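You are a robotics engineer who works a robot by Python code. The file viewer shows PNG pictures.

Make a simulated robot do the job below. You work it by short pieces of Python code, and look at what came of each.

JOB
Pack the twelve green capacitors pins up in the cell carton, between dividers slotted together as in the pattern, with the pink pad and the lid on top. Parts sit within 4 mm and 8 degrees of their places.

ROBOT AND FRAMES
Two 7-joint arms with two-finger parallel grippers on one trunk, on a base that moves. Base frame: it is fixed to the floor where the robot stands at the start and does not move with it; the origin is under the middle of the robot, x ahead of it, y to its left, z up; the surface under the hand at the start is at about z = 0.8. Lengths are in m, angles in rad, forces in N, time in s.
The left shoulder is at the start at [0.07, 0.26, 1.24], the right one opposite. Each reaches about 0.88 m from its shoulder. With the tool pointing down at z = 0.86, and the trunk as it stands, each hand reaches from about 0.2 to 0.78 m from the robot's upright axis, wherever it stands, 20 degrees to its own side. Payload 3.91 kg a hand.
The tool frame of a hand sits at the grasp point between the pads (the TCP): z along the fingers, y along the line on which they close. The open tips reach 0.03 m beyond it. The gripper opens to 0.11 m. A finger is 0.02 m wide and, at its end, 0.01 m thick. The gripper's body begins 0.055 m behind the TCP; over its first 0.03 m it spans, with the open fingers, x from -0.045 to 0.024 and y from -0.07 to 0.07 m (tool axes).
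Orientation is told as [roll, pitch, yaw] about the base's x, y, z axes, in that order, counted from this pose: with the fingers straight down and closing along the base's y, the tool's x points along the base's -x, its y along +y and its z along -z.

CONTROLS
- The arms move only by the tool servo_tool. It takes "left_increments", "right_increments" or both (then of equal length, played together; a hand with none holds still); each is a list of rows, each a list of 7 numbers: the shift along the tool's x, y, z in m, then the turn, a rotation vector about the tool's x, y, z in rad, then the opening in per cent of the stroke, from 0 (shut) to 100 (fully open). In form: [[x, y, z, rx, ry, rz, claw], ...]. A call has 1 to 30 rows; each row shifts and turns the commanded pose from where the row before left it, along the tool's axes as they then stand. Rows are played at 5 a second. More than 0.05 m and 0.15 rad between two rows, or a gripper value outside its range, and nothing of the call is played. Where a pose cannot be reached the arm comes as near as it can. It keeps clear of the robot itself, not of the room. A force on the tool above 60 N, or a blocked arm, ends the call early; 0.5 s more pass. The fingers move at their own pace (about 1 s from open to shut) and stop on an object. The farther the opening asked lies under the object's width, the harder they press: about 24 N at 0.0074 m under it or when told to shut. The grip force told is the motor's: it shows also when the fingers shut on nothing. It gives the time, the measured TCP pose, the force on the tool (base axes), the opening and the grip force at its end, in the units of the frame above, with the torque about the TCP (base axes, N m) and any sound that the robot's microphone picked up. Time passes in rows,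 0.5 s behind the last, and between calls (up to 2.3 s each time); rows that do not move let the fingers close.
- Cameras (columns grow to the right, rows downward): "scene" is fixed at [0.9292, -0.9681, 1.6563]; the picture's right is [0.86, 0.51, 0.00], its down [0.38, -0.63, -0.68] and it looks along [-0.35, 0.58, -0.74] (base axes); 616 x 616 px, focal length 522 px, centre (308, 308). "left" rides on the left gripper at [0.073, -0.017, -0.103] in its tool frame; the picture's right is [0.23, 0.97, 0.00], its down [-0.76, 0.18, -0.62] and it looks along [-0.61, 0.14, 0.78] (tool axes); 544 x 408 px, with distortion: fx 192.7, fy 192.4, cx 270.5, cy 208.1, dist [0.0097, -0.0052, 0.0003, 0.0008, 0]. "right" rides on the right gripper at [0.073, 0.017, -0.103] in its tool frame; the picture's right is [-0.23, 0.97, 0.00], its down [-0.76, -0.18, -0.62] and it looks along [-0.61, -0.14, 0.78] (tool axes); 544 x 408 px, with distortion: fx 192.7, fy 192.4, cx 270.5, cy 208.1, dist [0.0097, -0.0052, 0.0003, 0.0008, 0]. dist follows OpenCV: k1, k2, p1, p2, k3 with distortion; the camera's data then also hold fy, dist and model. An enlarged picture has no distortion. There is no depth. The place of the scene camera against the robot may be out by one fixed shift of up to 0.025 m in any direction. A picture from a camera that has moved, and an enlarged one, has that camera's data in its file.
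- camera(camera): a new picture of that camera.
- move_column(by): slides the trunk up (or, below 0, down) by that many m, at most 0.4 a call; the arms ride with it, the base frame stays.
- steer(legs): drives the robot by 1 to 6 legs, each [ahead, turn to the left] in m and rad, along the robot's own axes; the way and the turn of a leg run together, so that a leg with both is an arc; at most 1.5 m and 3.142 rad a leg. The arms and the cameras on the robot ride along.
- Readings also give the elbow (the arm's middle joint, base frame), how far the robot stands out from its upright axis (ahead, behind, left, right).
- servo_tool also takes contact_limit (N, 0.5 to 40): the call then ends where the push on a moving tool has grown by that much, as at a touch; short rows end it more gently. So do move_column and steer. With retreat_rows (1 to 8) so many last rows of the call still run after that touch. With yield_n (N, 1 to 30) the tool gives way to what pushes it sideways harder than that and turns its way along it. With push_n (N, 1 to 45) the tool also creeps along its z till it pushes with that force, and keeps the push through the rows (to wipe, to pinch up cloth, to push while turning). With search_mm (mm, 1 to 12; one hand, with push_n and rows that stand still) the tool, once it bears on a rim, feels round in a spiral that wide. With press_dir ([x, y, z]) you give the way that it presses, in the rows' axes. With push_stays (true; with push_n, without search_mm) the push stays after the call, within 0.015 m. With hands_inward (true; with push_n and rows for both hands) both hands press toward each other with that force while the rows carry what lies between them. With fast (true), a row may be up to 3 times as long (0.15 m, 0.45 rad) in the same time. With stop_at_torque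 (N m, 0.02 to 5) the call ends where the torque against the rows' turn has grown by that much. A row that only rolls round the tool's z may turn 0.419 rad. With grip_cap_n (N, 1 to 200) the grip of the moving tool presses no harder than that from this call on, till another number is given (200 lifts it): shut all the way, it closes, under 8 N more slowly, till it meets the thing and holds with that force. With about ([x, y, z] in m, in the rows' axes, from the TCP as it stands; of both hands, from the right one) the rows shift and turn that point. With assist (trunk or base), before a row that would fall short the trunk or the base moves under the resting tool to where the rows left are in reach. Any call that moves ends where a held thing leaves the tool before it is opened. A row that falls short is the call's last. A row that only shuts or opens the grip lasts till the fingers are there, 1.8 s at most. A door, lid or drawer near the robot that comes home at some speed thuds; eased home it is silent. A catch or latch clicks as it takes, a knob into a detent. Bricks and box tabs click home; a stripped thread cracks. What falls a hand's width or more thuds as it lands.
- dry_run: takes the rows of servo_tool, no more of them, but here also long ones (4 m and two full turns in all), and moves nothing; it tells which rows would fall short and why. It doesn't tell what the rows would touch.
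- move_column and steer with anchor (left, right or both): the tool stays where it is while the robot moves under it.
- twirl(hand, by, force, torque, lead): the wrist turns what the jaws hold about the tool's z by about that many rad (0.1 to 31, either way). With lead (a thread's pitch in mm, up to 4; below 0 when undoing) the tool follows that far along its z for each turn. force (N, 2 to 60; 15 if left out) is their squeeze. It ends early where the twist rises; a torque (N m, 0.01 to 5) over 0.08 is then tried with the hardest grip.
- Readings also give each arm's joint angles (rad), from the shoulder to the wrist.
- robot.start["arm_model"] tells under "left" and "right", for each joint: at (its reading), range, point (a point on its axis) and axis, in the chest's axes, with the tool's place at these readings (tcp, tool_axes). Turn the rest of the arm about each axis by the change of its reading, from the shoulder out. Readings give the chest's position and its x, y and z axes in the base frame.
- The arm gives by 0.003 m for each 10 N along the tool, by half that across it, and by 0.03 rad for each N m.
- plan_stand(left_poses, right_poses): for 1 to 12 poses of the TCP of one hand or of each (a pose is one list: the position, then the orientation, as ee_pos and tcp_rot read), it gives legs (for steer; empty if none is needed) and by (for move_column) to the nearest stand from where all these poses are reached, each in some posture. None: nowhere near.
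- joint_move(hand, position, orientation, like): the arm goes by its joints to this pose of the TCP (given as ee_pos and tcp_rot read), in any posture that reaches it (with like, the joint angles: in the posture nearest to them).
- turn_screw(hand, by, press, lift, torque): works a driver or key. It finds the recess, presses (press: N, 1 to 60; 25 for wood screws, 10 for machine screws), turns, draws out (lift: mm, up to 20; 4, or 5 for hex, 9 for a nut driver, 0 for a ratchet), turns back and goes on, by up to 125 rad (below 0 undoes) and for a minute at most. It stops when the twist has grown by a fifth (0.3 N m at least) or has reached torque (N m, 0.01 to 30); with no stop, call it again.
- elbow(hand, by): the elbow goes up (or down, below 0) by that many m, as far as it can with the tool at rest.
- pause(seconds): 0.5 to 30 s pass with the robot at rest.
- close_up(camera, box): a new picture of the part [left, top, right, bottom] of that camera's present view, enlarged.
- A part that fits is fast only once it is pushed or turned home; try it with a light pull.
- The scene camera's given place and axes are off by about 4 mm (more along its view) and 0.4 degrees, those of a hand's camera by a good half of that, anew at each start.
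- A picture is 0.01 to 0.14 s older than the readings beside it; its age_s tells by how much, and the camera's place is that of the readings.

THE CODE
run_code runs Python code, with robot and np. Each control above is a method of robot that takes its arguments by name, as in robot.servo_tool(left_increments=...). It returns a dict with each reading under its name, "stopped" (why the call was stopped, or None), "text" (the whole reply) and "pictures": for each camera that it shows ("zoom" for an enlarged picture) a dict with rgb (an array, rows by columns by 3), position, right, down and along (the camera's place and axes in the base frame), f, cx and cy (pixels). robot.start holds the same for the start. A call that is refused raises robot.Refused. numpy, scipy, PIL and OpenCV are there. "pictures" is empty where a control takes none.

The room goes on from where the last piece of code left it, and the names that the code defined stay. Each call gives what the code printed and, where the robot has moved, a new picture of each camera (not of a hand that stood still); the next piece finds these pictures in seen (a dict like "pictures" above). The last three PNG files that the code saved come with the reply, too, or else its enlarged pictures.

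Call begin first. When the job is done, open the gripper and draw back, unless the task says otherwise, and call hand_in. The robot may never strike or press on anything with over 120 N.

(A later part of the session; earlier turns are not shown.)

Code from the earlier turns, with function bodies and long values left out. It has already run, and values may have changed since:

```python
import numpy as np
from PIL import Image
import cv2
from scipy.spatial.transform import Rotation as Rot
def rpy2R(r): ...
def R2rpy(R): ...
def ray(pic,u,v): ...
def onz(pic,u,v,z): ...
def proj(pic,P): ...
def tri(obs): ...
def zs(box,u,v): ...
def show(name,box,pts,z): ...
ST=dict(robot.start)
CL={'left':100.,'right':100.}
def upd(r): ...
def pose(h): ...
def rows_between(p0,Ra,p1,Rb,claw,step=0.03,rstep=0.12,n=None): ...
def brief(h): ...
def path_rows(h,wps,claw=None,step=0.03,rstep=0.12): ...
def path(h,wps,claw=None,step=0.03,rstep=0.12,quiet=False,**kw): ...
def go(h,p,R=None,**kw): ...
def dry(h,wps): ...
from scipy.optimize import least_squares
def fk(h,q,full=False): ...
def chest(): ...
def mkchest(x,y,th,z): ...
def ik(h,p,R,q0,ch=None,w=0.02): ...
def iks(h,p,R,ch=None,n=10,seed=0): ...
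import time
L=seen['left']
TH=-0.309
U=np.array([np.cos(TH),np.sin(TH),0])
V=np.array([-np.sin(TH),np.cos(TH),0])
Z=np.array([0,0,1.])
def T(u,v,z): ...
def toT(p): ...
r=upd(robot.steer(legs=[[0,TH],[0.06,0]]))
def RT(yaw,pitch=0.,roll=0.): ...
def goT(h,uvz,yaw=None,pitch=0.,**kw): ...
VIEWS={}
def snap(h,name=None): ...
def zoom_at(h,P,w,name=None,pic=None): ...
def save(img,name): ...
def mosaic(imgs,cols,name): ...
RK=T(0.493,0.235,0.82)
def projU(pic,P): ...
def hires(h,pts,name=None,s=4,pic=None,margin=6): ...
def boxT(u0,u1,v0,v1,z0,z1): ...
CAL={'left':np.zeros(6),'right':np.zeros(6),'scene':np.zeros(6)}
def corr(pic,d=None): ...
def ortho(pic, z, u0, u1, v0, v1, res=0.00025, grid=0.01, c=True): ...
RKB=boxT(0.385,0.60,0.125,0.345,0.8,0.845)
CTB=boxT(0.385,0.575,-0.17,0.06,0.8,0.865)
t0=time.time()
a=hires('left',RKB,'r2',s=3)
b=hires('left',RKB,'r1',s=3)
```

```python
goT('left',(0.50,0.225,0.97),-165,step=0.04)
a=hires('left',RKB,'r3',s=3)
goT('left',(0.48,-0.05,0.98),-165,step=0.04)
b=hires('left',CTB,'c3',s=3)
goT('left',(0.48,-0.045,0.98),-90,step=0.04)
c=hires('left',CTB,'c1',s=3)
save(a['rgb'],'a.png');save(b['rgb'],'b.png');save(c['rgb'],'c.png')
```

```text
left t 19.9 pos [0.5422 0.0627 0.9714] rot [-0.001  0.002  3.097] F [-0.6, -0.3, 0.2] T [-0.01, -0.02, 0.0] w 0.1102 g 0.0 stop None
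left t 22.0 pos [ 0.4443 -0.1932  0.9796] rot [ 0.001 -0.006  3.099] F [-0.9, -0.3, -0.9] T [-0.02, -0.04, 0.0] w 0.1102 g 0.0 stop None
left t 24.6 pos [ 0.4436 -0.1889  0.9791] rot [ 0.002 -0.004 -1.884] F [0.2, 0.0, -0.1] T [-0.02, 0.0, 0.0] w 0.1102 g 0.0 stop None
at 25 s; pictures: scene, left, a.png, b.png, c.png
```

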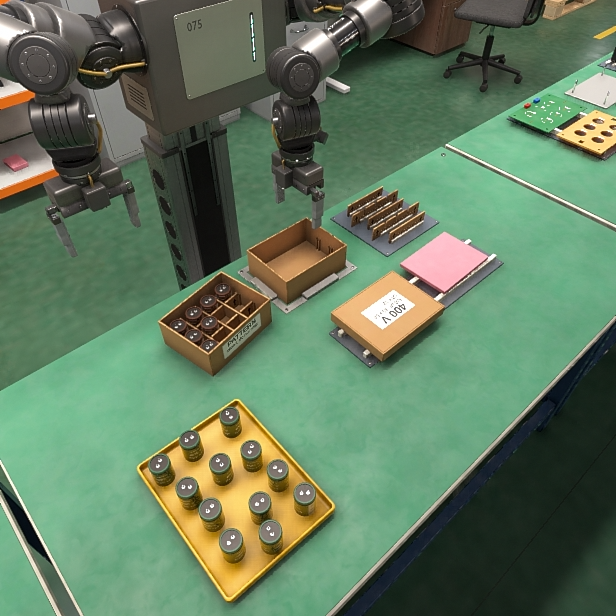

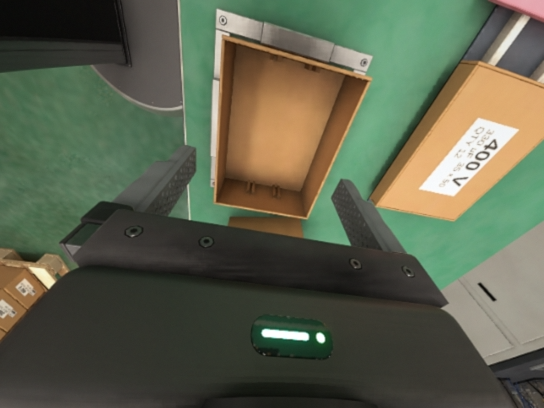

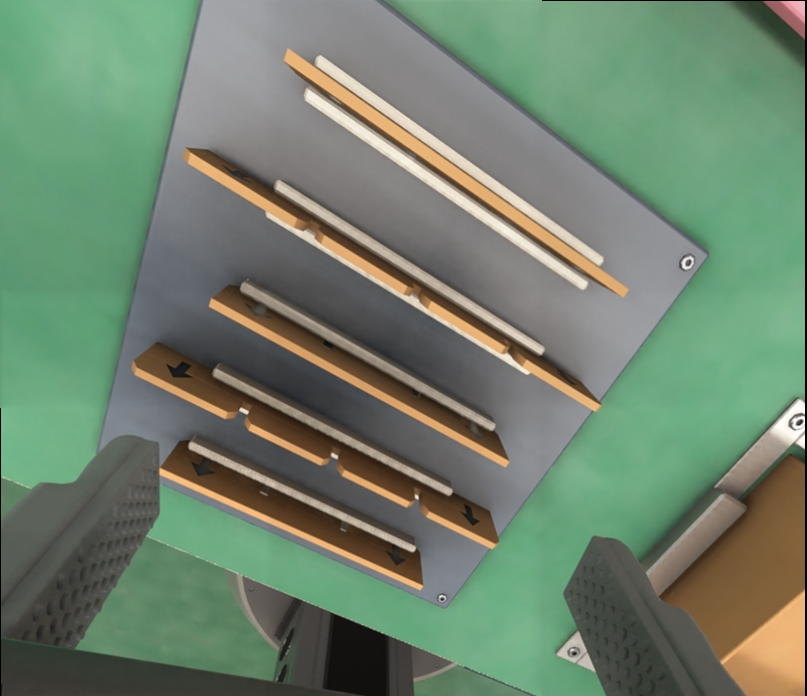

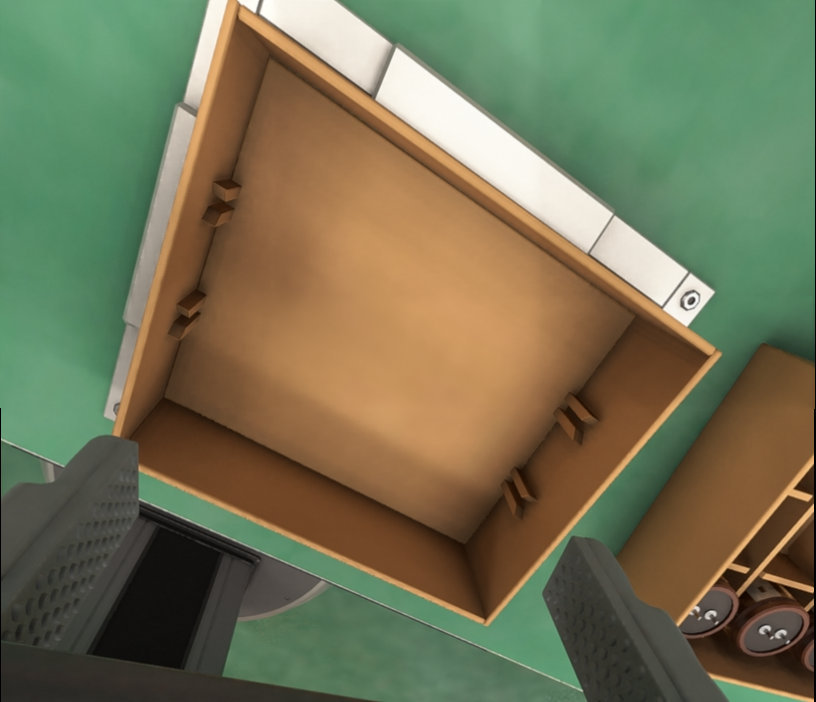

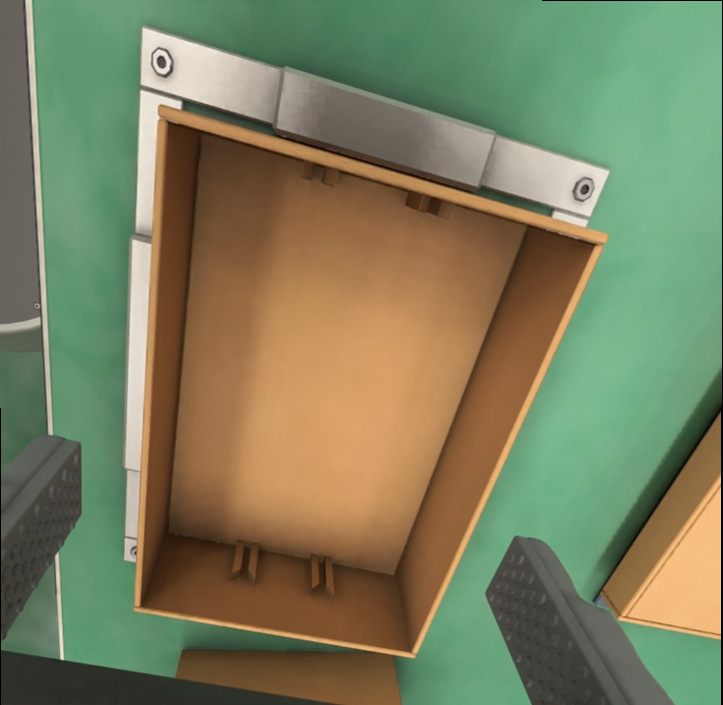

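```python
goT('left',(0.47,-0.05,0.98),-10,step=0.04)
a=hires('left',CTB,'c2',s=3)
print(ST['left_joint angles'])
goT('left',(0.47,0.07,1.06),-90,step=0.04)
b=hires('left',CTB+RKB,'c4',s=3)
save(a['rgb'],'a.png');save(b['rgb'],'b.png')
```

```text
left t 27.3 pos [ 0.4354 -0.19    0.9809] rot [ 0.003  0.    -0.717] F [0.4, 0.5, 0.6] T [-0.01, -0.01, -0.01] w 0.1102 g 0.1 stop None
[1.662, -0.126, -1.665, 1.728, -1.457, 0.072, 3.016]
left t 29.8 pos [ 0.4711 -0.0773  1.0598] rot [-0.001 -0.003 -1.882] F [0.2, -0.6, 0.4] T [-0.03, 0.03, 0.02] w 0.1102 g 0.1 stop None
at 30 s; pictures: scene, left, a.png, b.png
```

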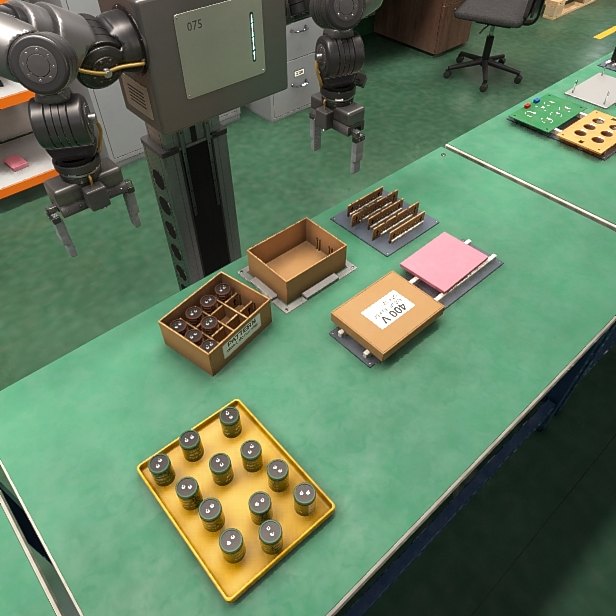

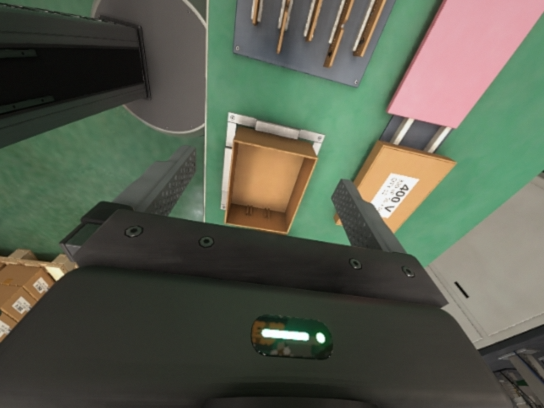

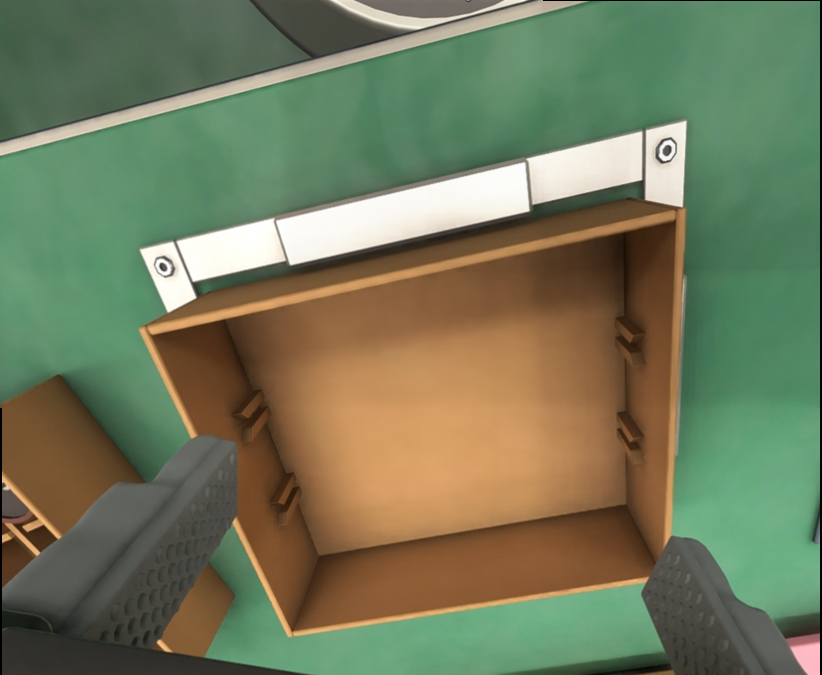

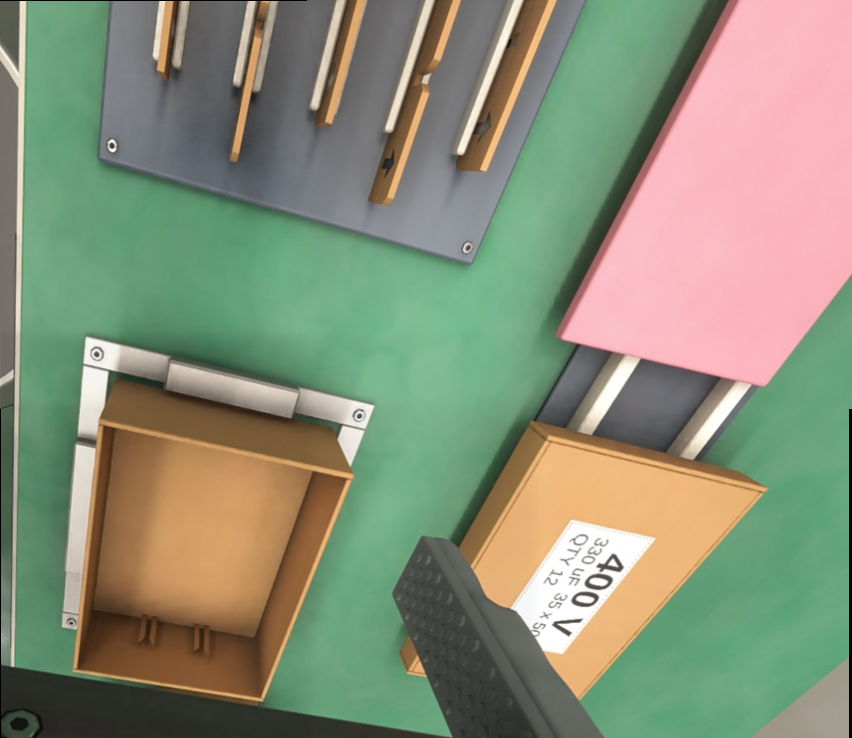

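```python
def dark_c(pic,u,v,r=5):
    g=pic['rgb'].astype(float).mean(2)
    for it in range(3):
        x0,y0=int(round(u)),int(round(v));yy,xx=np.mgrid[y0-r:y0+r+1,x0-r:x0+r+1]
        ok=(yy>=0)&(xx>=0)&(yy<g.shape[0])&(xx<g.shape[1])&((xx-u)**2+(yy-v)**2<=r*r)
        w=g[yy[ok],xx[ok]];w=np.clip((w.max()+w.min())/2-w,0,None)
        u,v=(w*xx[ok]).sum()/w.sum(),(w*yy[ok]).sum()/w.sum()
    return u,v
OBS=[]
def addobs(view,d,refine=False):
    for k,(u,v) in d.items():
        if refine:
            u2,v2=dark_c(VIEWS[view],u,v,4)
            if np.hypot(u2-u,v2-v)<2: u,v=u2,v2
        OBS.append((view,k,u,v))
addobs('r2',dict(Rnr=(138,213),Rnl=(635,134),Rfr=(274,602),Rfl=(599,568)),1)
addobs('r1',dict(Rnl=(140,88),Rfl=(637,232),Rnr=(136,551),Rfr=(466,611)),1)
addobs('r3',dict(Rfr=(687,262),Rnr=(442,598),Cfl=(798,421),Cnl=(574,652)),1)
addobs('c3',dict(Cfr=(690,299)),1);addobs('c3',dict(Kfr=(721,353),Knr=(486,624)))
addobs('c1',dict(Cnl=(162,62),Cfl=(584,189)),1);addobs('c1',dict(Knl=(159,106),Kfl=(607,235),Knr=(135,609),Kfr=(416,657)))
addobs('c2',dict(Cnr=(164,266),Cnl=(666,150)),1);addobs('c2',dict(Knr=(140,328),Knl=(686,209),Kfr=(291,636)))
addobs('c4',dict(Rnr=(112,146),Rfr=(467,247),Cnl=(97,354),Cfl=(359,415),Cnr=(71,622)),1);addobs('c4',dict(Knr=(74,670),Kfr=(263,701),Kfl=(353,475)))
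VD={}
def BA(OBS,sp=0.0005,sr=0.0015,spx=1.0):
    names=sorted(k for k in set(o[1] for o in OBS) if sum(o[1]==k for o in OBS)>1)
    ob=[o for o in OBS if o[1] in names]
    vs=sorted(set(o[0] for o in ob));cams=sorted(set(VIEWS[v]['cam'] for v in vs))
    P0=np.array([tri([(corr(VIEWS[o[0]]),o[2],o[3]) for o in ob if o[1]==k])[0] for k in names])
    nc,nv=len(cams),len(vs)
    def un(x): return x[:6*nc].reshape(-1,6),x[6*nc:6*(nc+nv)].reshape(-1,6),x[6*(nc+nv):].reshape(-1,3)
    def f(x,raw=False):
        c,d,P=un(x);pics={v:corr(VIEWS[v],c[cams.index(VIEWS[v]['cam'])]+d[i]) for i,v in enumerate(vs)}
        e=np.array([proj(pics[o[0]],P[names.index(o[1])])[0]-o[2:] for o in ob])
        if raw: return e
        pr=[c[i]/(np.r_[[0.02]*3,[0.007]*3] if cams[i]=='scene' else np.r_[[0.0025]*3,[0.004]*3]) for i in range(nc)]
        dv=[d[i]/np.r_[[sp]*3,[sr]*3]*(100 if VIEWS[v]['cam']=='scene' else 1) for i,v in enumerate(vs)]
        return np.r_[e.ravel()/spx,np.ravel(pr),np.ravel(dv)]
    s=least_squares(f,np.r_[np.zeros(6*(nc+nv)),P0.ravel()],x_scale=0.001)
    c,d,P=un(s.x);cov=np.linalg.inv(s.jac.T@s.jac);sd=un(np.sqrt(np.diag(cov)))
    for i,k in enumerate(cams): CAL[k]=c[i];print(k,c[i]*1000,'+-',sd[0][i]*1000)
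    for i,v in enumerate(vs): VD[v]=d[i]
    print('rms px',np.sqrt((f(s.x,True)**2).mean()),'view dev',np.abs(d).max(0)*1000)
    for i,k in enumerate(names): print(k,toT(P[i]),(sd[2][i]*1000).round(1))
    return dict(zip(names,P))
for k in ['Rnr','Rfr','Cnl','Knr']: print(k,tri([(VIEWS[o[0]],o[2],o[3]) for o in OBS if o[1]==k]))
PTS=BA(OBS)
```

```text
Rnr (array([0.4291, 0.0083, 0.805 ]), [0.0021, 0.0011, 0.001, 0.0004])
Rfr (array([ 0.6068, -0.0478,  0.8036]), [0.0017, 0.0004, 0.0012, 0.0004])
Cnl (array([ 0.4024, -0.083 ,  0.8018]), [0.0002, 0.0003, 0.0004, 0.0008])
Knr (array([ 0.3573, -0.2703,  0.867 ]), [0.0017, 0.0006, 0.0011, 0.0006])
left [ 0.9268 -0.1356 -0.2271 -1.7722  1.6788  0.0064] +- [0.7974 1.6653 2.0027 2.3059 2.4638 2.2806]
rms px 0.36721247791009926 view dev [0.3667 0.2877 0.4657 1.0727 1.121  0.9532]
Cfl [0.5719 0.0449 0.8038] [0.5 0.6 2.7]
Cnl [0.4099 0.0436 0.8039] [0.5 0.5 2.7]
Cnr [ 0.4111 -0.1628  0.8   ] [0.9 1.7 4.1]
Kfl [0.559  0.0324 0.8696] [0.8 0.6 3.1]
Kfr [ 0.5613 -0.1465  0.8695] [0.6 1.1 2.9]
Knl [0.4224 0.0312 0.8699] [0.5 0.5 2.9]
Knr [ 0.4236 -0.1489  0.8672] [0.7 0.9 2.9]
Rfl [0.5929 0.3259 0.8047] [1.5 0.7 3.7]
Rfr [0.5931 0.1397 0.8053] [0.5 0.7 2.8]
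Rnl [0.4063 0.3249 0.8045] [0.6 0.8 3.3]
Rnr [0.4075 0.1386 0.8057] [0.5 0.5 2.8]
at 30 s; pictures: none, as the robot has not moved
```

```python
TH=-0.302
U=np.array([np.cos(TH),np.sin(TH),0]);V=np.array([-np.sin(TH),np.cos(TH),0])
def cv_(v): return corr(VIEWS[v],CAL[VIEWS[v]['cam']]+VD.get(v,0))
def triT(*obs):
    p,e=tri([(cv_(v),a,b) for v,a,b in obs]);return toT(p),e
for k in ['Knr','Knl','Kfr','Kfl']: print(k,toT(PTS[k]))
print('S1 r',triT(('r2',203,280),('r1',163.5,547),('r3',422,586)))
print('S1 l',triT(('r2',574,226),('r1',176.5,209),('r3',162,470)))
print('S2 r',triT(('r2',262,472),('r1',316,575),('r3',508,463)))
print('S2 l',triT(('r2',567,435),('r1',388,267),('r3',210,302)))
print('S3 r',triT(('r2',304,605),('r1',459,601),('r3',626,293)))
print('S3 l',triT(('r2',563,578),('r1',582,317),('r3',287,54)))
def crop(v,x0,y0,x1,y1,k=3):
    im=cv2.resize(VIEWS[v]['rgb'][y0:y1,x0:x1],None,fx=k,fy=k,interpolation=cv2.INTER_CUBIC);return im
save(ortho(cv_('r1'),0.839,0.40,0.60,0.125,0.335,res=0.00022,c=False),'a.png')
save(ortho(cv_('r2'),0.839,0.40,0.60,0.125,0.335,res=0.00022,c=False),'b.png')
```

```text
Knr [ 0.4226 -0.1519  0.8672]
Knl [0.4226 0.0282 0.8699]
Kfr [ 0.5603 -0.1504  0.8695]
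Kfl [0.5592 0.0285 0.8696]
S1 r (array([0.4297, 0.1633, 0.8382]), [0.0004, 0.0001, 0.0003])
S1 l (array([0.4298, 0.2932, 0.8382]), [0.0007, 0.0009, 0.0015])
S2 r (array([0.5019, 0.1635, 0.8389]), [0.0001, 0.0002, 0.0003])
S2 l (array([0.5016, 0.2932, 0.8402]), [0.0003, 0.0003, 0.0005])
S3 r (array([0.5735, 0.1641, 0.84  ]), [0.0001, 0.0006, 0.0005])
S3 l (array([0.5735, 0.2933, 0.8401]), [0.0006, 0.0004, 0.001])
at 30 s; pictures: a.png, b.png
```

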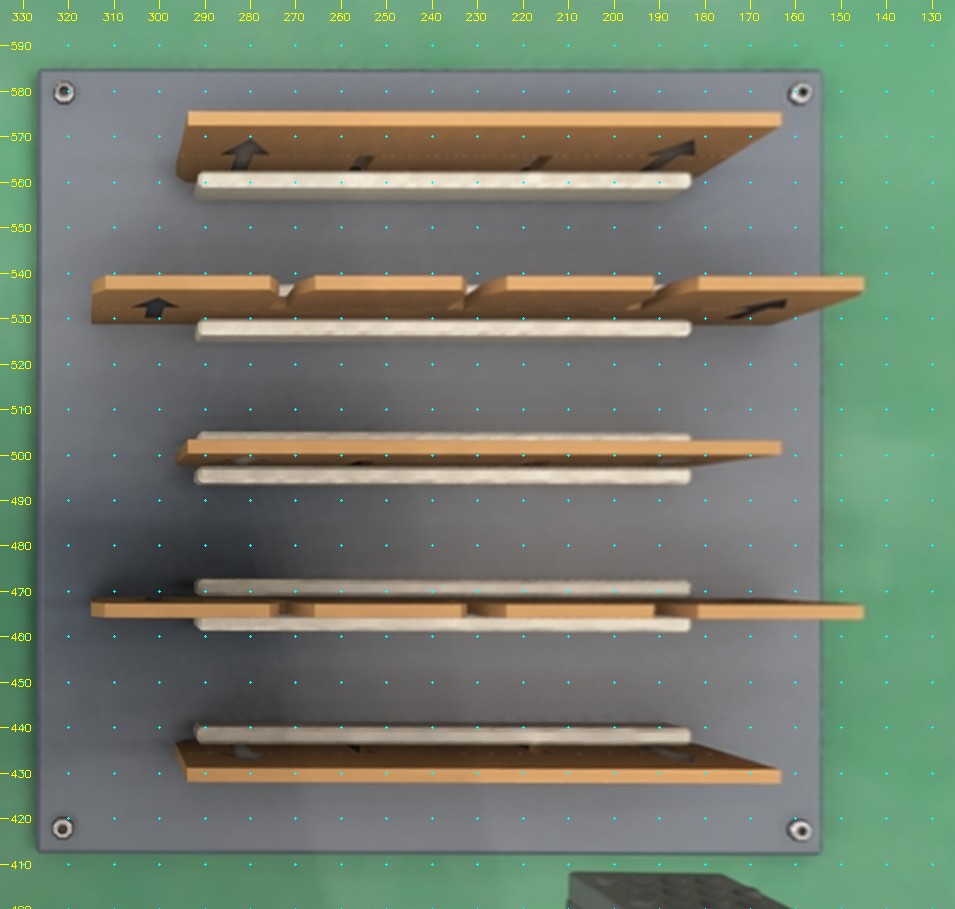

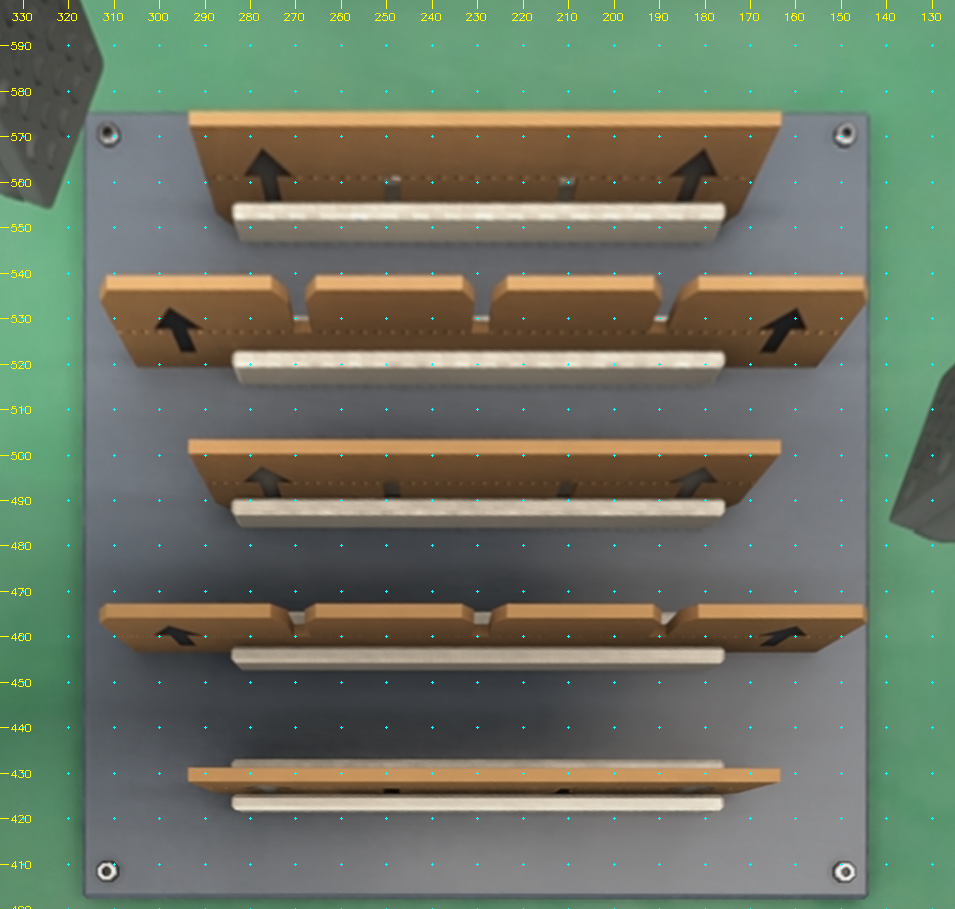

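```python
mosaic([ortho(cv_(v),0.869,0.41,0.575,-0.165,0.045,res=0.0003,c=False) for v in ['c1','c2','c3','c4']],2,'a.png')
mosaic([ortho(cv_(v),0.803,0.41,0.575,-0.165,0.045,res=0.0003,c=False) for v in ['c1','c2','c3','c4']],2,'b.png')
```

```text
at 30 s; pictures: a.png, b.png
```

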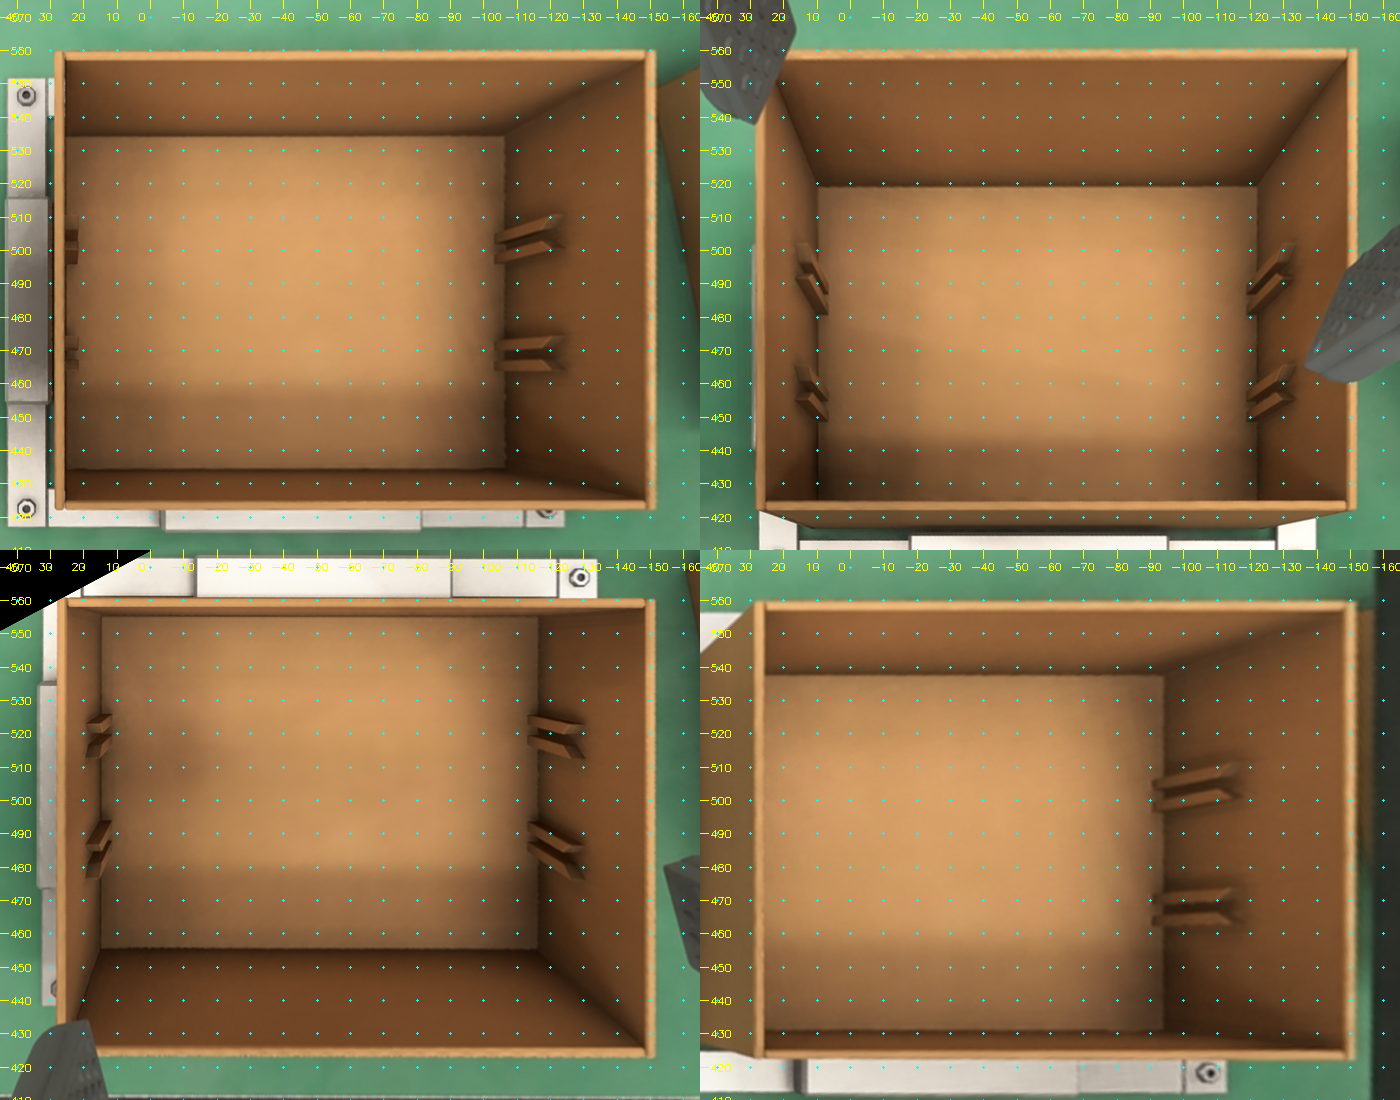

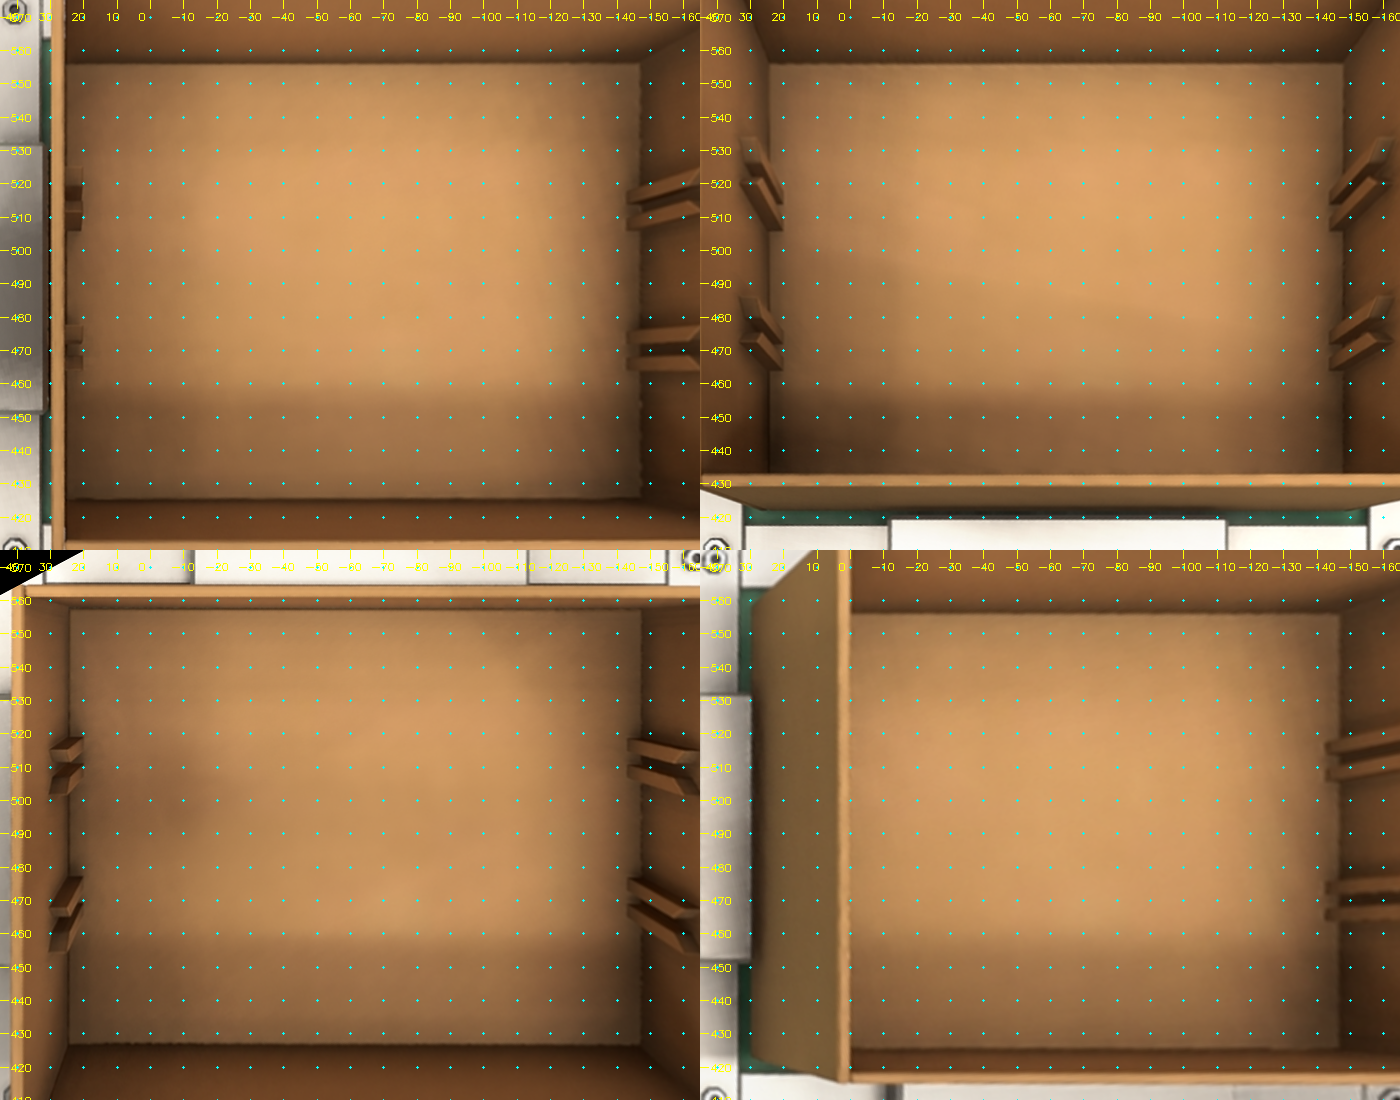

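```python
CU,CV=0.4912,-0.0617
def errT(h,p,R):
    q,Q=pose(h);return toT(q-p)*1000,toT(Rot.from_matrix(Q@R.T).as_rotvec())*1000
def fine(h,p,R,n=4,tp=0.4,tr=2.5,verbose=False,**kw):
    for i in range(n):
        e,er=errT(h,p,R)
        if verbose: print('  err mm',e.round(2),'mrad',er.round(1))
        if np.abs(e).max()<tp and np.abs(er).max()<tr: break
        r=go(h,p,R,quiet=True,**kw)
        if r['stopped']: break
    e,er=errT(h,p,R);print('fine err mm',e.round(2),'mrad',er.round(1))
def stT(h):
    p,R=pose(h);r=R2rpy(R);print(h,'t',ST['t'],'uvz',toT(p),'yaw %.2f'%np.degrees((r[2]-TH+np.pi)%(2*np.pi)-np.pi),'rp',r[:2],'F',toT(ST[h+'_wrist_force']).round(1),'T',toT(ST[h+'_ft_torque']).round(2),'w',ST[h+'_width'],'g',ST[h+'_grasp_force'],'stop',ST['stopped'])
def pc(w): return float(np.clip(w/0.11*100,0,100))
goT('left',(0.5377,0.2284,0.95),-90,step=0.04,claw=pc(0.02))
goT('left',(0.5377,0.2284,0.885),-90,step=0.02)
fine('left',T(0.5377,0.2284,0.885),RT(-90),verbose=True,n=5)
stT('left')
a=hires('left',boxT(0.51,0.565,0.14,0.32,0.8,0.86),'g1',s=3)
save(a['rgb'],'a.png')
```

```text
left t 31.6 pos [0.5794 0.0582 0.9511] rot [-0.003  0.004 -1.874] F [0.8, 0.5, 0.8] T [0.02, -0.04, 0.03] w 0.02 g 0.0 stop None
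left t 32.8 pos [0.5821 0.0574 0.885 ] rot [ 0.003 -0.002 -1.874] F [0.0, -0.2, -0.3] T [0.01, -0.01, -0.03] w 0.02 g 0.2 stop None
  err mm [ 0.98 -0.46  0.  ] mrad [-2.  -3.  -1.2]
  err mm [ 0.47  0.53 -0.4 ] mrad [-3.  -1.   0.8]
  err mm [-0.46  1.49  0.1 ] mrad [ 3.   5.  -0.2]
  err mm [ 0.17 -1.87  0.3 ] mrad [-3.  -2.  -0.2]
  err mm [-0.27 -0.12 -0.1 ] mrad [-3.  -2.  -0.2]
fine err mm [ 0.09  0.72 -1.1 ] mrad [ 3.   5.  -0.2]
left t 35.1 uvz [0.5378 0.2291 0.8839] yaw -90.01 rp [-0.005  0.003] F [0.1 0.7 0.1] T [ 0.    0.   -0.01] w 0.02 g 0.1 stop None
at 35 s; pictures: scene, left, a.png
```

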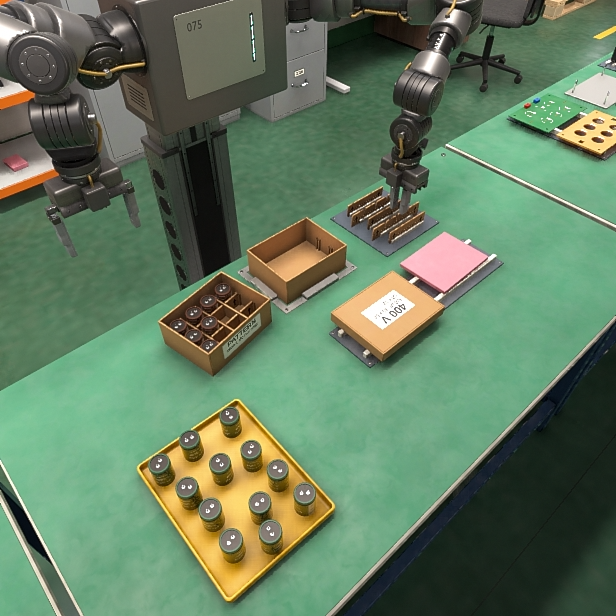

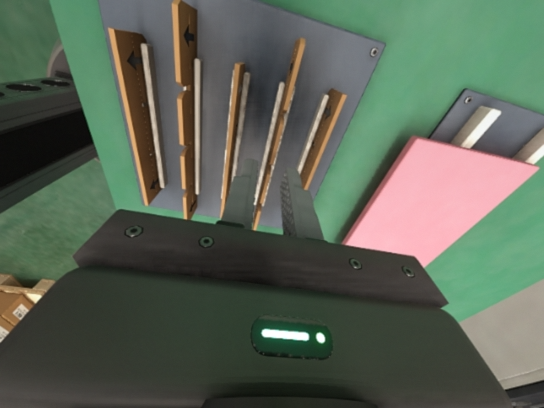

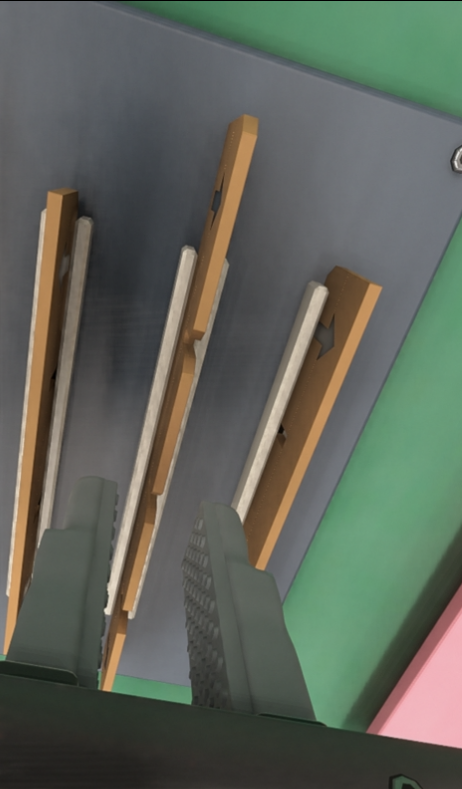

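```python
def draw(pic,segs,k=1,c=True,col=(255,0,0),im=None):
    if c: pic=corr(pic)
    if im is None: im=cv2.resize(pic['rgb'],None,fx=k,fy=k,interpolation=cv2.INTER_CUBIC) if k!=1 else pic['rgb'].copy()
    for s in segs:
        uv=(proj(pic,np.array(s))+0.5)*k-0.5
        cv2.polylines(im,[np.round(uv*16).astype(np.int32)],False,col,1,cv2.LINE_AA,4)
    return im
def rectT(u0,u1,v0,v1,z): return [T(u0,v0,z),T(u1,v0,z),T(u1,v1,z),T(u0,v1,z),T(u0,v0,z)]
def toolpts(pic,pts):
    p,R=pic['tool'];return [p+R@np.array(q) for q in pts]
def fingers(pic,w):
    return [toolpts(pic,[(0.01,s*w/2,-0.02),(0.01,s*w/2,0.03),(-0.01,s*w/2,0.03),(-0.01,s*w/2,-0.02)]) for s in(-1,1)]+[toolpts(pic,[(0.01,s*w/2,0.03),(0.01,s*(w/2+0.01),0.03)]) for s in(-1,1)]
a=VIEWS['g1']
im=draw(a,[rectT(0.5362,0.5392,0.2284-0.083,0.2284+0.083,0.839),rectT(0.5002,0.5032,0.1633,0.2935,0.839),rectT(0.5722,0.5752,0.1633,0.2935,0.839)]+fingers(a,0.02),k=2)
save(im[150:],'a.png')
```

```text
at 35 s; pictures: a.png
```

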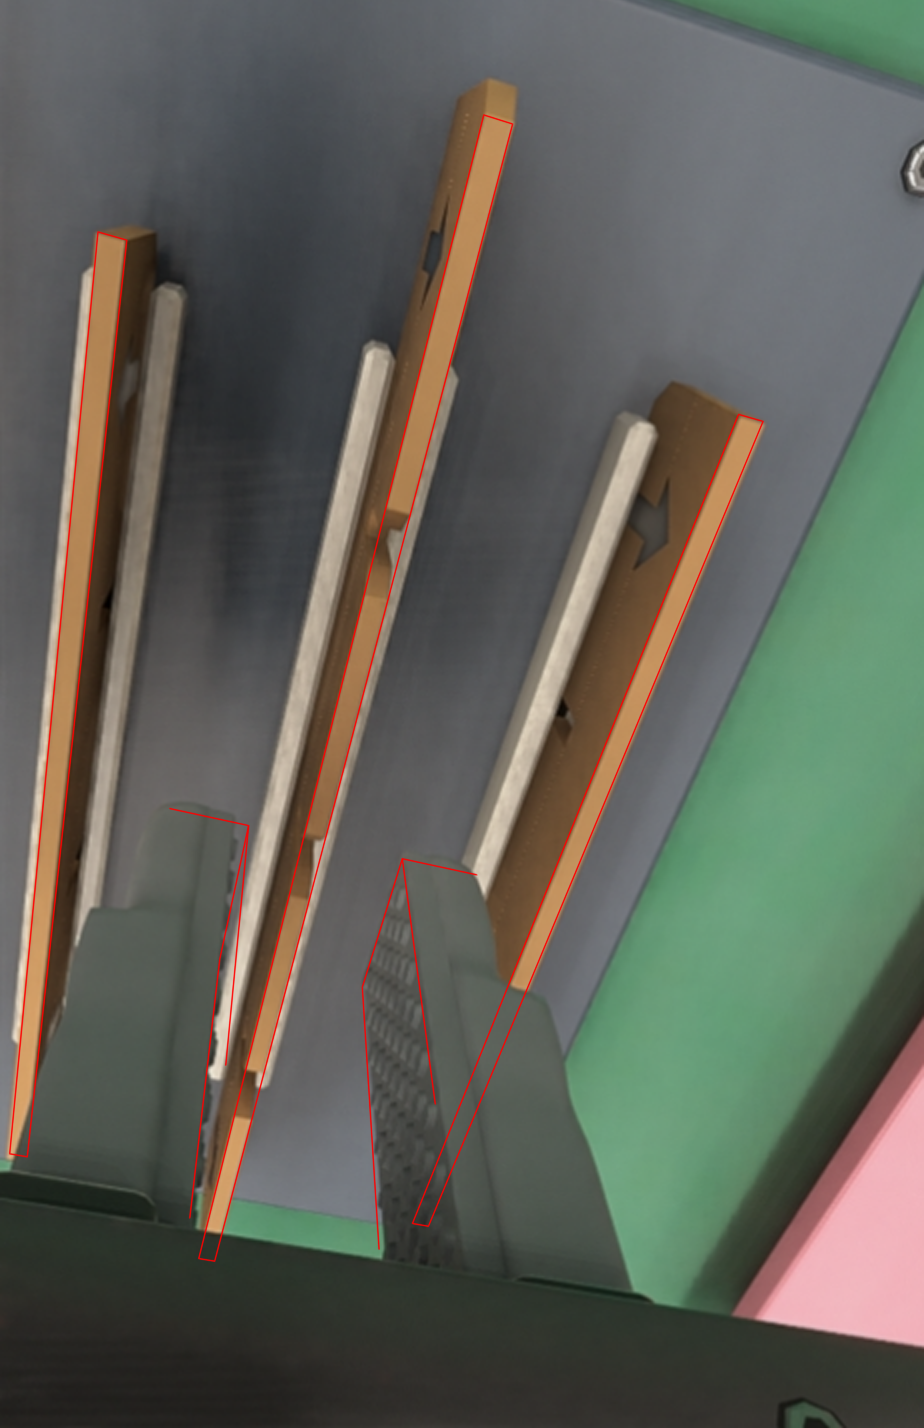

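```python
def rel(h,d,claw=None,step=0.01,n=None,dR=None,quiet=True,**kw):
    p,R=pose(h);c=CL[h] if claw is None else claw;CL[h]=c
    rows=rows_between(p,R,p+T(*d),R if dR is None else dR@R,c,step,0.1,n)
    for i in range(0,len(rows),30):
        r=upd(robot.servo_tool(**{h+'_increments':rows[i:i+30]},**kw))
        if r['stopped']: break
    if not quiet or r['stopped']: stT(h)
    for l in r['text'].split('\n'):
        if 'sound' in l or 'heard' in l or 'reach' in l: print('   >>',l)
    return r
def grip(h,c,n=2,**kw):
    CL[h]=c;r=upd(robot.servo_tool(**{h+'_increments':[[0,0,0,0,0,0,float(c)]]*n},**kw));stT(h)
    for l in r['text'].split('\n'):
        if 'sound' in l or 'heard' in l: print('   >>',l)
    return r
def fine(h,p,R,n=4,tp=0.45,tr=4.5,g=0.7,verbose=False,**kw):
    for i in range(n):
        e,er=errT(h,p,R)
        if verbose: print('  err mm',e.round(2),'mrad',er.round(1))
        if np.abs(e).max()<tp and np.abs(er).max()<tr: break
        w=-np.sign(er)*np.clip(np.abs(er)-3,0,None)*(np.abs(er)>=tr)/1000
        d=-e/1000*np.where(np.abs(e)>2,1,g)
        r=rel(h,d,dR=Rot.from_rotvec(T(*w)).as_matrix(),step=0.02,**kw)
        if r['stopped']: break
    e,er=errT(h,p,R);print('fine err mm',e.round(2),'mrad',er.round(1))
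p=toT(pose('left')[0])
rel('left',(0.5377-p[0],0.2284-p[1],0.852-p[2]),contact_limit=6)
fine('left',T(0.5377,0.2284,0.852),RT(-90),verbose=True)
r=grip('left',0,grip_cap_n=18);print(r['text'])
GP=pose('left')
```

```text
err mm [-1.75  0.57  0.7 ] mrad [ 3.   6.  -1.2]
  err mm [ 2.65  0.58 -0.5 ] mrad [ 3.   5.  -1.2]
  err mm [-1.07 -0.58  0.1 ] mrad [10.   0.   0.8]
  err mm [-1.54 -0.1  -0.4 ] mrad [-3.  -1.   0.8]
fine err mm [-0.26 -1.17 -0.4 ] mrad [-3.  -1.   0.8]
left t 39.9 uvz [0.5379 0.2272 0.8515] yaw -90.13 rp [ 0.001 -0.001] F [ 1.3 -0.8  0.4] T [ 0.03 -0.05 -0.02] w 0.0023 g 24.4 stop None
t: 39.9
left_ee_pos: [0.5811, 0.0569, 0.8515]
left_tcp_rot: [0.001, -0.001, -1.875]
left_wrist_force: [1.0, -1.1, 0.4]
left_mean force: [0.31, 0.04, -0.18]
left_ft_torque: [0.01, -0.06, -0.02]
left_width: 0.0023
left_grasp_force: 24.4
left_joint angles: [1.607, 0.52, -2.108, 1.855, -1.059, -0.11, 1.304]
left_elbow: [0.5744, 0.2603, 1.2364]
right_ee_pos: [0.2593, -0.534, 1.0768]
right_tcp_rot: [0.0, 0.0, -0.312]
right_wrist_force: [0.3, -0.8, -0.3]
right_mean force: [0.14, 0.18, -0.03]
right_ft_torque: [0.0, 0.0, 0.02]
right_width: 0.11
right_grasp_force: 0.0
right_joint angles: [-0.367, 2.157, 0.323, 2.36, -1.1, 0.304, 2.637]
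right_elbow: [0.0493, -0.6144, 1.4331]
left joints allow a turn about the tool's z of: [4.363, -1.745]
trunk travel left (down, up): [-0.75, 0.19]
robot x, y, heading: [0.0537, -0.0169, -0.312]
stands out: [0.538, 0.284, 0.502, 0.653]
chest position: [0.0567, -0.0187, 1.2392]
chest axes: [[0.9523, -0.305, -0.0002], [0.305, 0.9523, 0.0001], [0.0002, -0.0002, 1.0]]
at 40 s; pictures: scene, left
```

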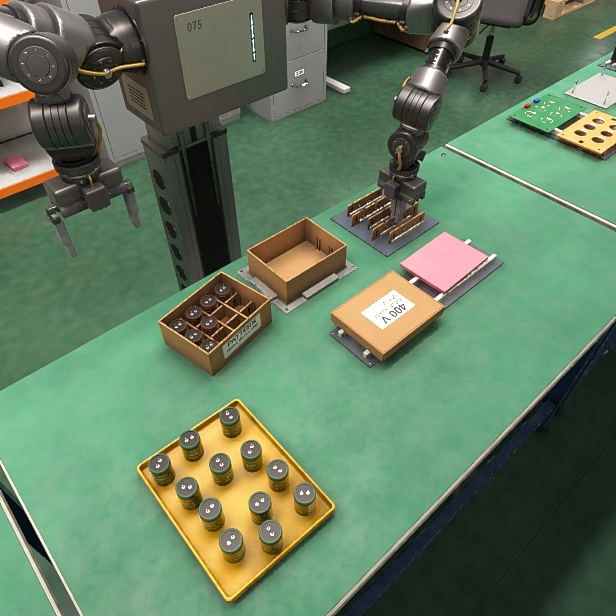

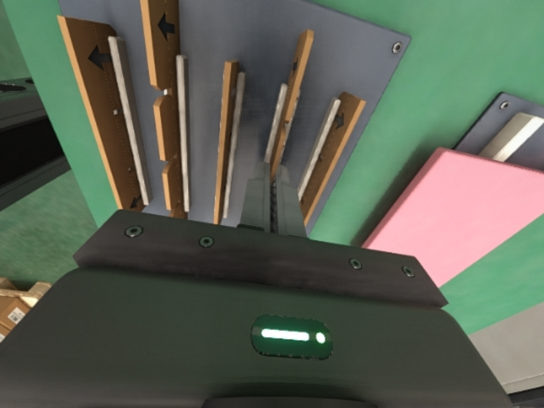

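```python
def pause(s=0.5):
    return upd(robot.pause(seconds=s))
def dbg(h): print(ST['t'],toT(ST[h+'_ee_pos'])*1000,ST[h+'_tcp_rot'],toT(ST['chest position'])*1000,np.array(ST['chest axes'])[2],ST[h+'_joint angles'])
pause();dbg('left')
rel('left',(0,0,0.02),step=0.005,contact_limit=8);stT('left')
rel('left',(0,0,0.06),step=0.02);dbg('left')
for i in range(4): pause();dbg('left')
for d in [0.001,0.001,0.001,-0.001,-0.001,-0.001]:
    rel('left',(d,0,0));dbg('left');pause();dbg('left')
```

```text
40.4 [537.8182 227.3526 851.5   ] [0.003, -0.001, -1.875] [  59.7554   -1.1804 1239.2   ] [ 0.0002 -0.0003  1.    ] [1.607, 0.522, -2.108, 1.857, -1.059, -0.112, 1.304]
left t 41.9 uvz [0.5383 0.2277 0.8727] yaw -89.95 rp [ 0.    -0.001] F [-0.2  0.4  0. ] T [-0.01  0.01 -0.04] w 0.0022 g 24.2 stop None
43.1 [536.1434 229.0304 932.7   ] [0.0, -0.001, -1.872] [  59.5534   -0.1959 1240.6   ] [0. 0. 1.] [1.778, 0.552, -2.065, 1.974, -1.148, 0.016, 1.389]
43.6 [536.2624 228.6485 932.4   ] [0.002, -0.001, -1.872] [  59.5832   -0.2913 1240.6   ] [ 0.     -0.0001  1.    ] [1.777, 0.552, -2.065, 1.974, -1.148, 0.014, 1.389]
44.1 [536.2624 228.6485 932.3   ] [0.002, -0.001, -1.872] [  59.6129   -0.3868 1240.6   ] [ 0.0001 -0.0001  1.    ] [1.777, 0.552, -2.065, 1.974, -1.148, 0.014, 1.389]
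44.6 [536.3578 228.6782 932.3   ] [0.002, -0.001, -1.872] [  59.7084   -0.3571 1240.6   ] [ 0.0001 -0.0001  1.    ] [1.777, 0.552, -2.065, 1.974, -1.148, 0.014, 1.389]
45.1 [536.3578 228.6782 932.3   ] [0.002, -0.001, -1.872] [  59.7084   -0.3571 1240.6   ] [ 0.0001 -0.0001  1.    ] [1.777, 0.552, -2.065, 1.974, -1.148, 0.014, 1.389]
45.7 [538.499  228.1931 931.9   ] [0.0, -0.001, -1.872] [  59.7084   -0.3571 1240.6   ] [ 0.0001 -0.0001  1.    ] [1.777, 0.55, -2.065, 1.967, -1.148, 0.017, 1.384]
46.2 [538.3081 228.1336 931.8   ] [0.002, -0.001, -1.872] [  59.7084   -0.3571 1240.6   ] [ 0.0001 -0.0001  1.    ] [1.777, 0.55, -2.065, 1.967, -1.148, 0.016, 1.384]
46.7 [539.1251 227.8645 932.5   ] [0.002, -0.001, -1.872] [  59.6787   -0.2616 1240.6   ] [ 0.0001 -0.0001  1.    ] [1.777, 0.548, -2.063, 1.963, -1.148, 0.019, 1.384]
47.2 [539.1548 227.769  932.6   ] [0.002, -0.001, -1.872] [  59.6787   -0.2616 1240.6   ] [ 0.0001 -0.0001  1.    ] [1.777, 0.548, -2.063, 1.963, -1.148, 0.019, 1.384]
47.6 [539.8169 227.661  933.    ] [0.002, -0.001, -1.872] [  59.7084   -0.3571 1240.6   ] [ 0.0001 -0.0002  1.    ] [1.777, 0.548, -2.065, 1.96, -1.148, 0.021, 1.381]
48.1 [540.0079 227.7205 932.8   ] [0.002, -0.001, -1.872] [  59.7084   -0.3571 1240.6   ] [ 0.0001 -0.0002  1.    ] [1.777, 0.548, -2.065, 1.96, -1.148, 0.021, 1.379]
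48.7 [539.9249 228.3231 932.6   ] [0.002, -0.001, -1.872] [  59.7084   -0.3571 1240.6   ] [ 0.0001 -0.0001  1.    ] [1.777, 0.55, -2.065, 1.965, -1.148, 0.017, 1.384]
49.2 [540.1158 228.3826 932.5   ] [0.002, -0.001, -1.872] [  59.7084   -0.3571 1240.6   ] [ 0.0001 -0.0001  1.    ] [1.777, 0.55, -2.063, 1.963, -1.148, 0.017, 1.384]
49.4 [540.1158 228.3826 932.5   ] [0.002, -0.001, -1.872] [  59.7084   -0.3571 1240.6   ] [ 0.0001 -0.0001  1.    ] [1.777, 0.55, -2.063, 1.963, -1.148, 0.017, 1.384]
49.9 [540.1158 228.3826 932.5   ] [0.002, -0.001, -1.872] [  59.7084   -0.3571 1240.6   ] [ 0.0001 -0.0001  1.    ] [1.777, 0.55, -2.063, 1.963, -1.148, 0.017, 1.384]
50.4 [537.8072 228.3966 932.1   ] [0.002, -0.001, -1.872] [  59.7084   -0.3571 1240.6   ] [ 0.0001 -0.0001  1.    ] [1.777, 0.55, -2.063, 1.97, -1.148, 0.016, 1.388]
50.9 [537.8729 228.5218 932.1   ] [0.002, -0.001, -1.872] [  59.7084   -0.3571 1240.6   ] [ 0.0001 -0.0001  1.    ] [1.775, 0.55, -2.063, 1.969, -1.148, 0.016, 1.388]
at 51 s; pictures: scene, left
```

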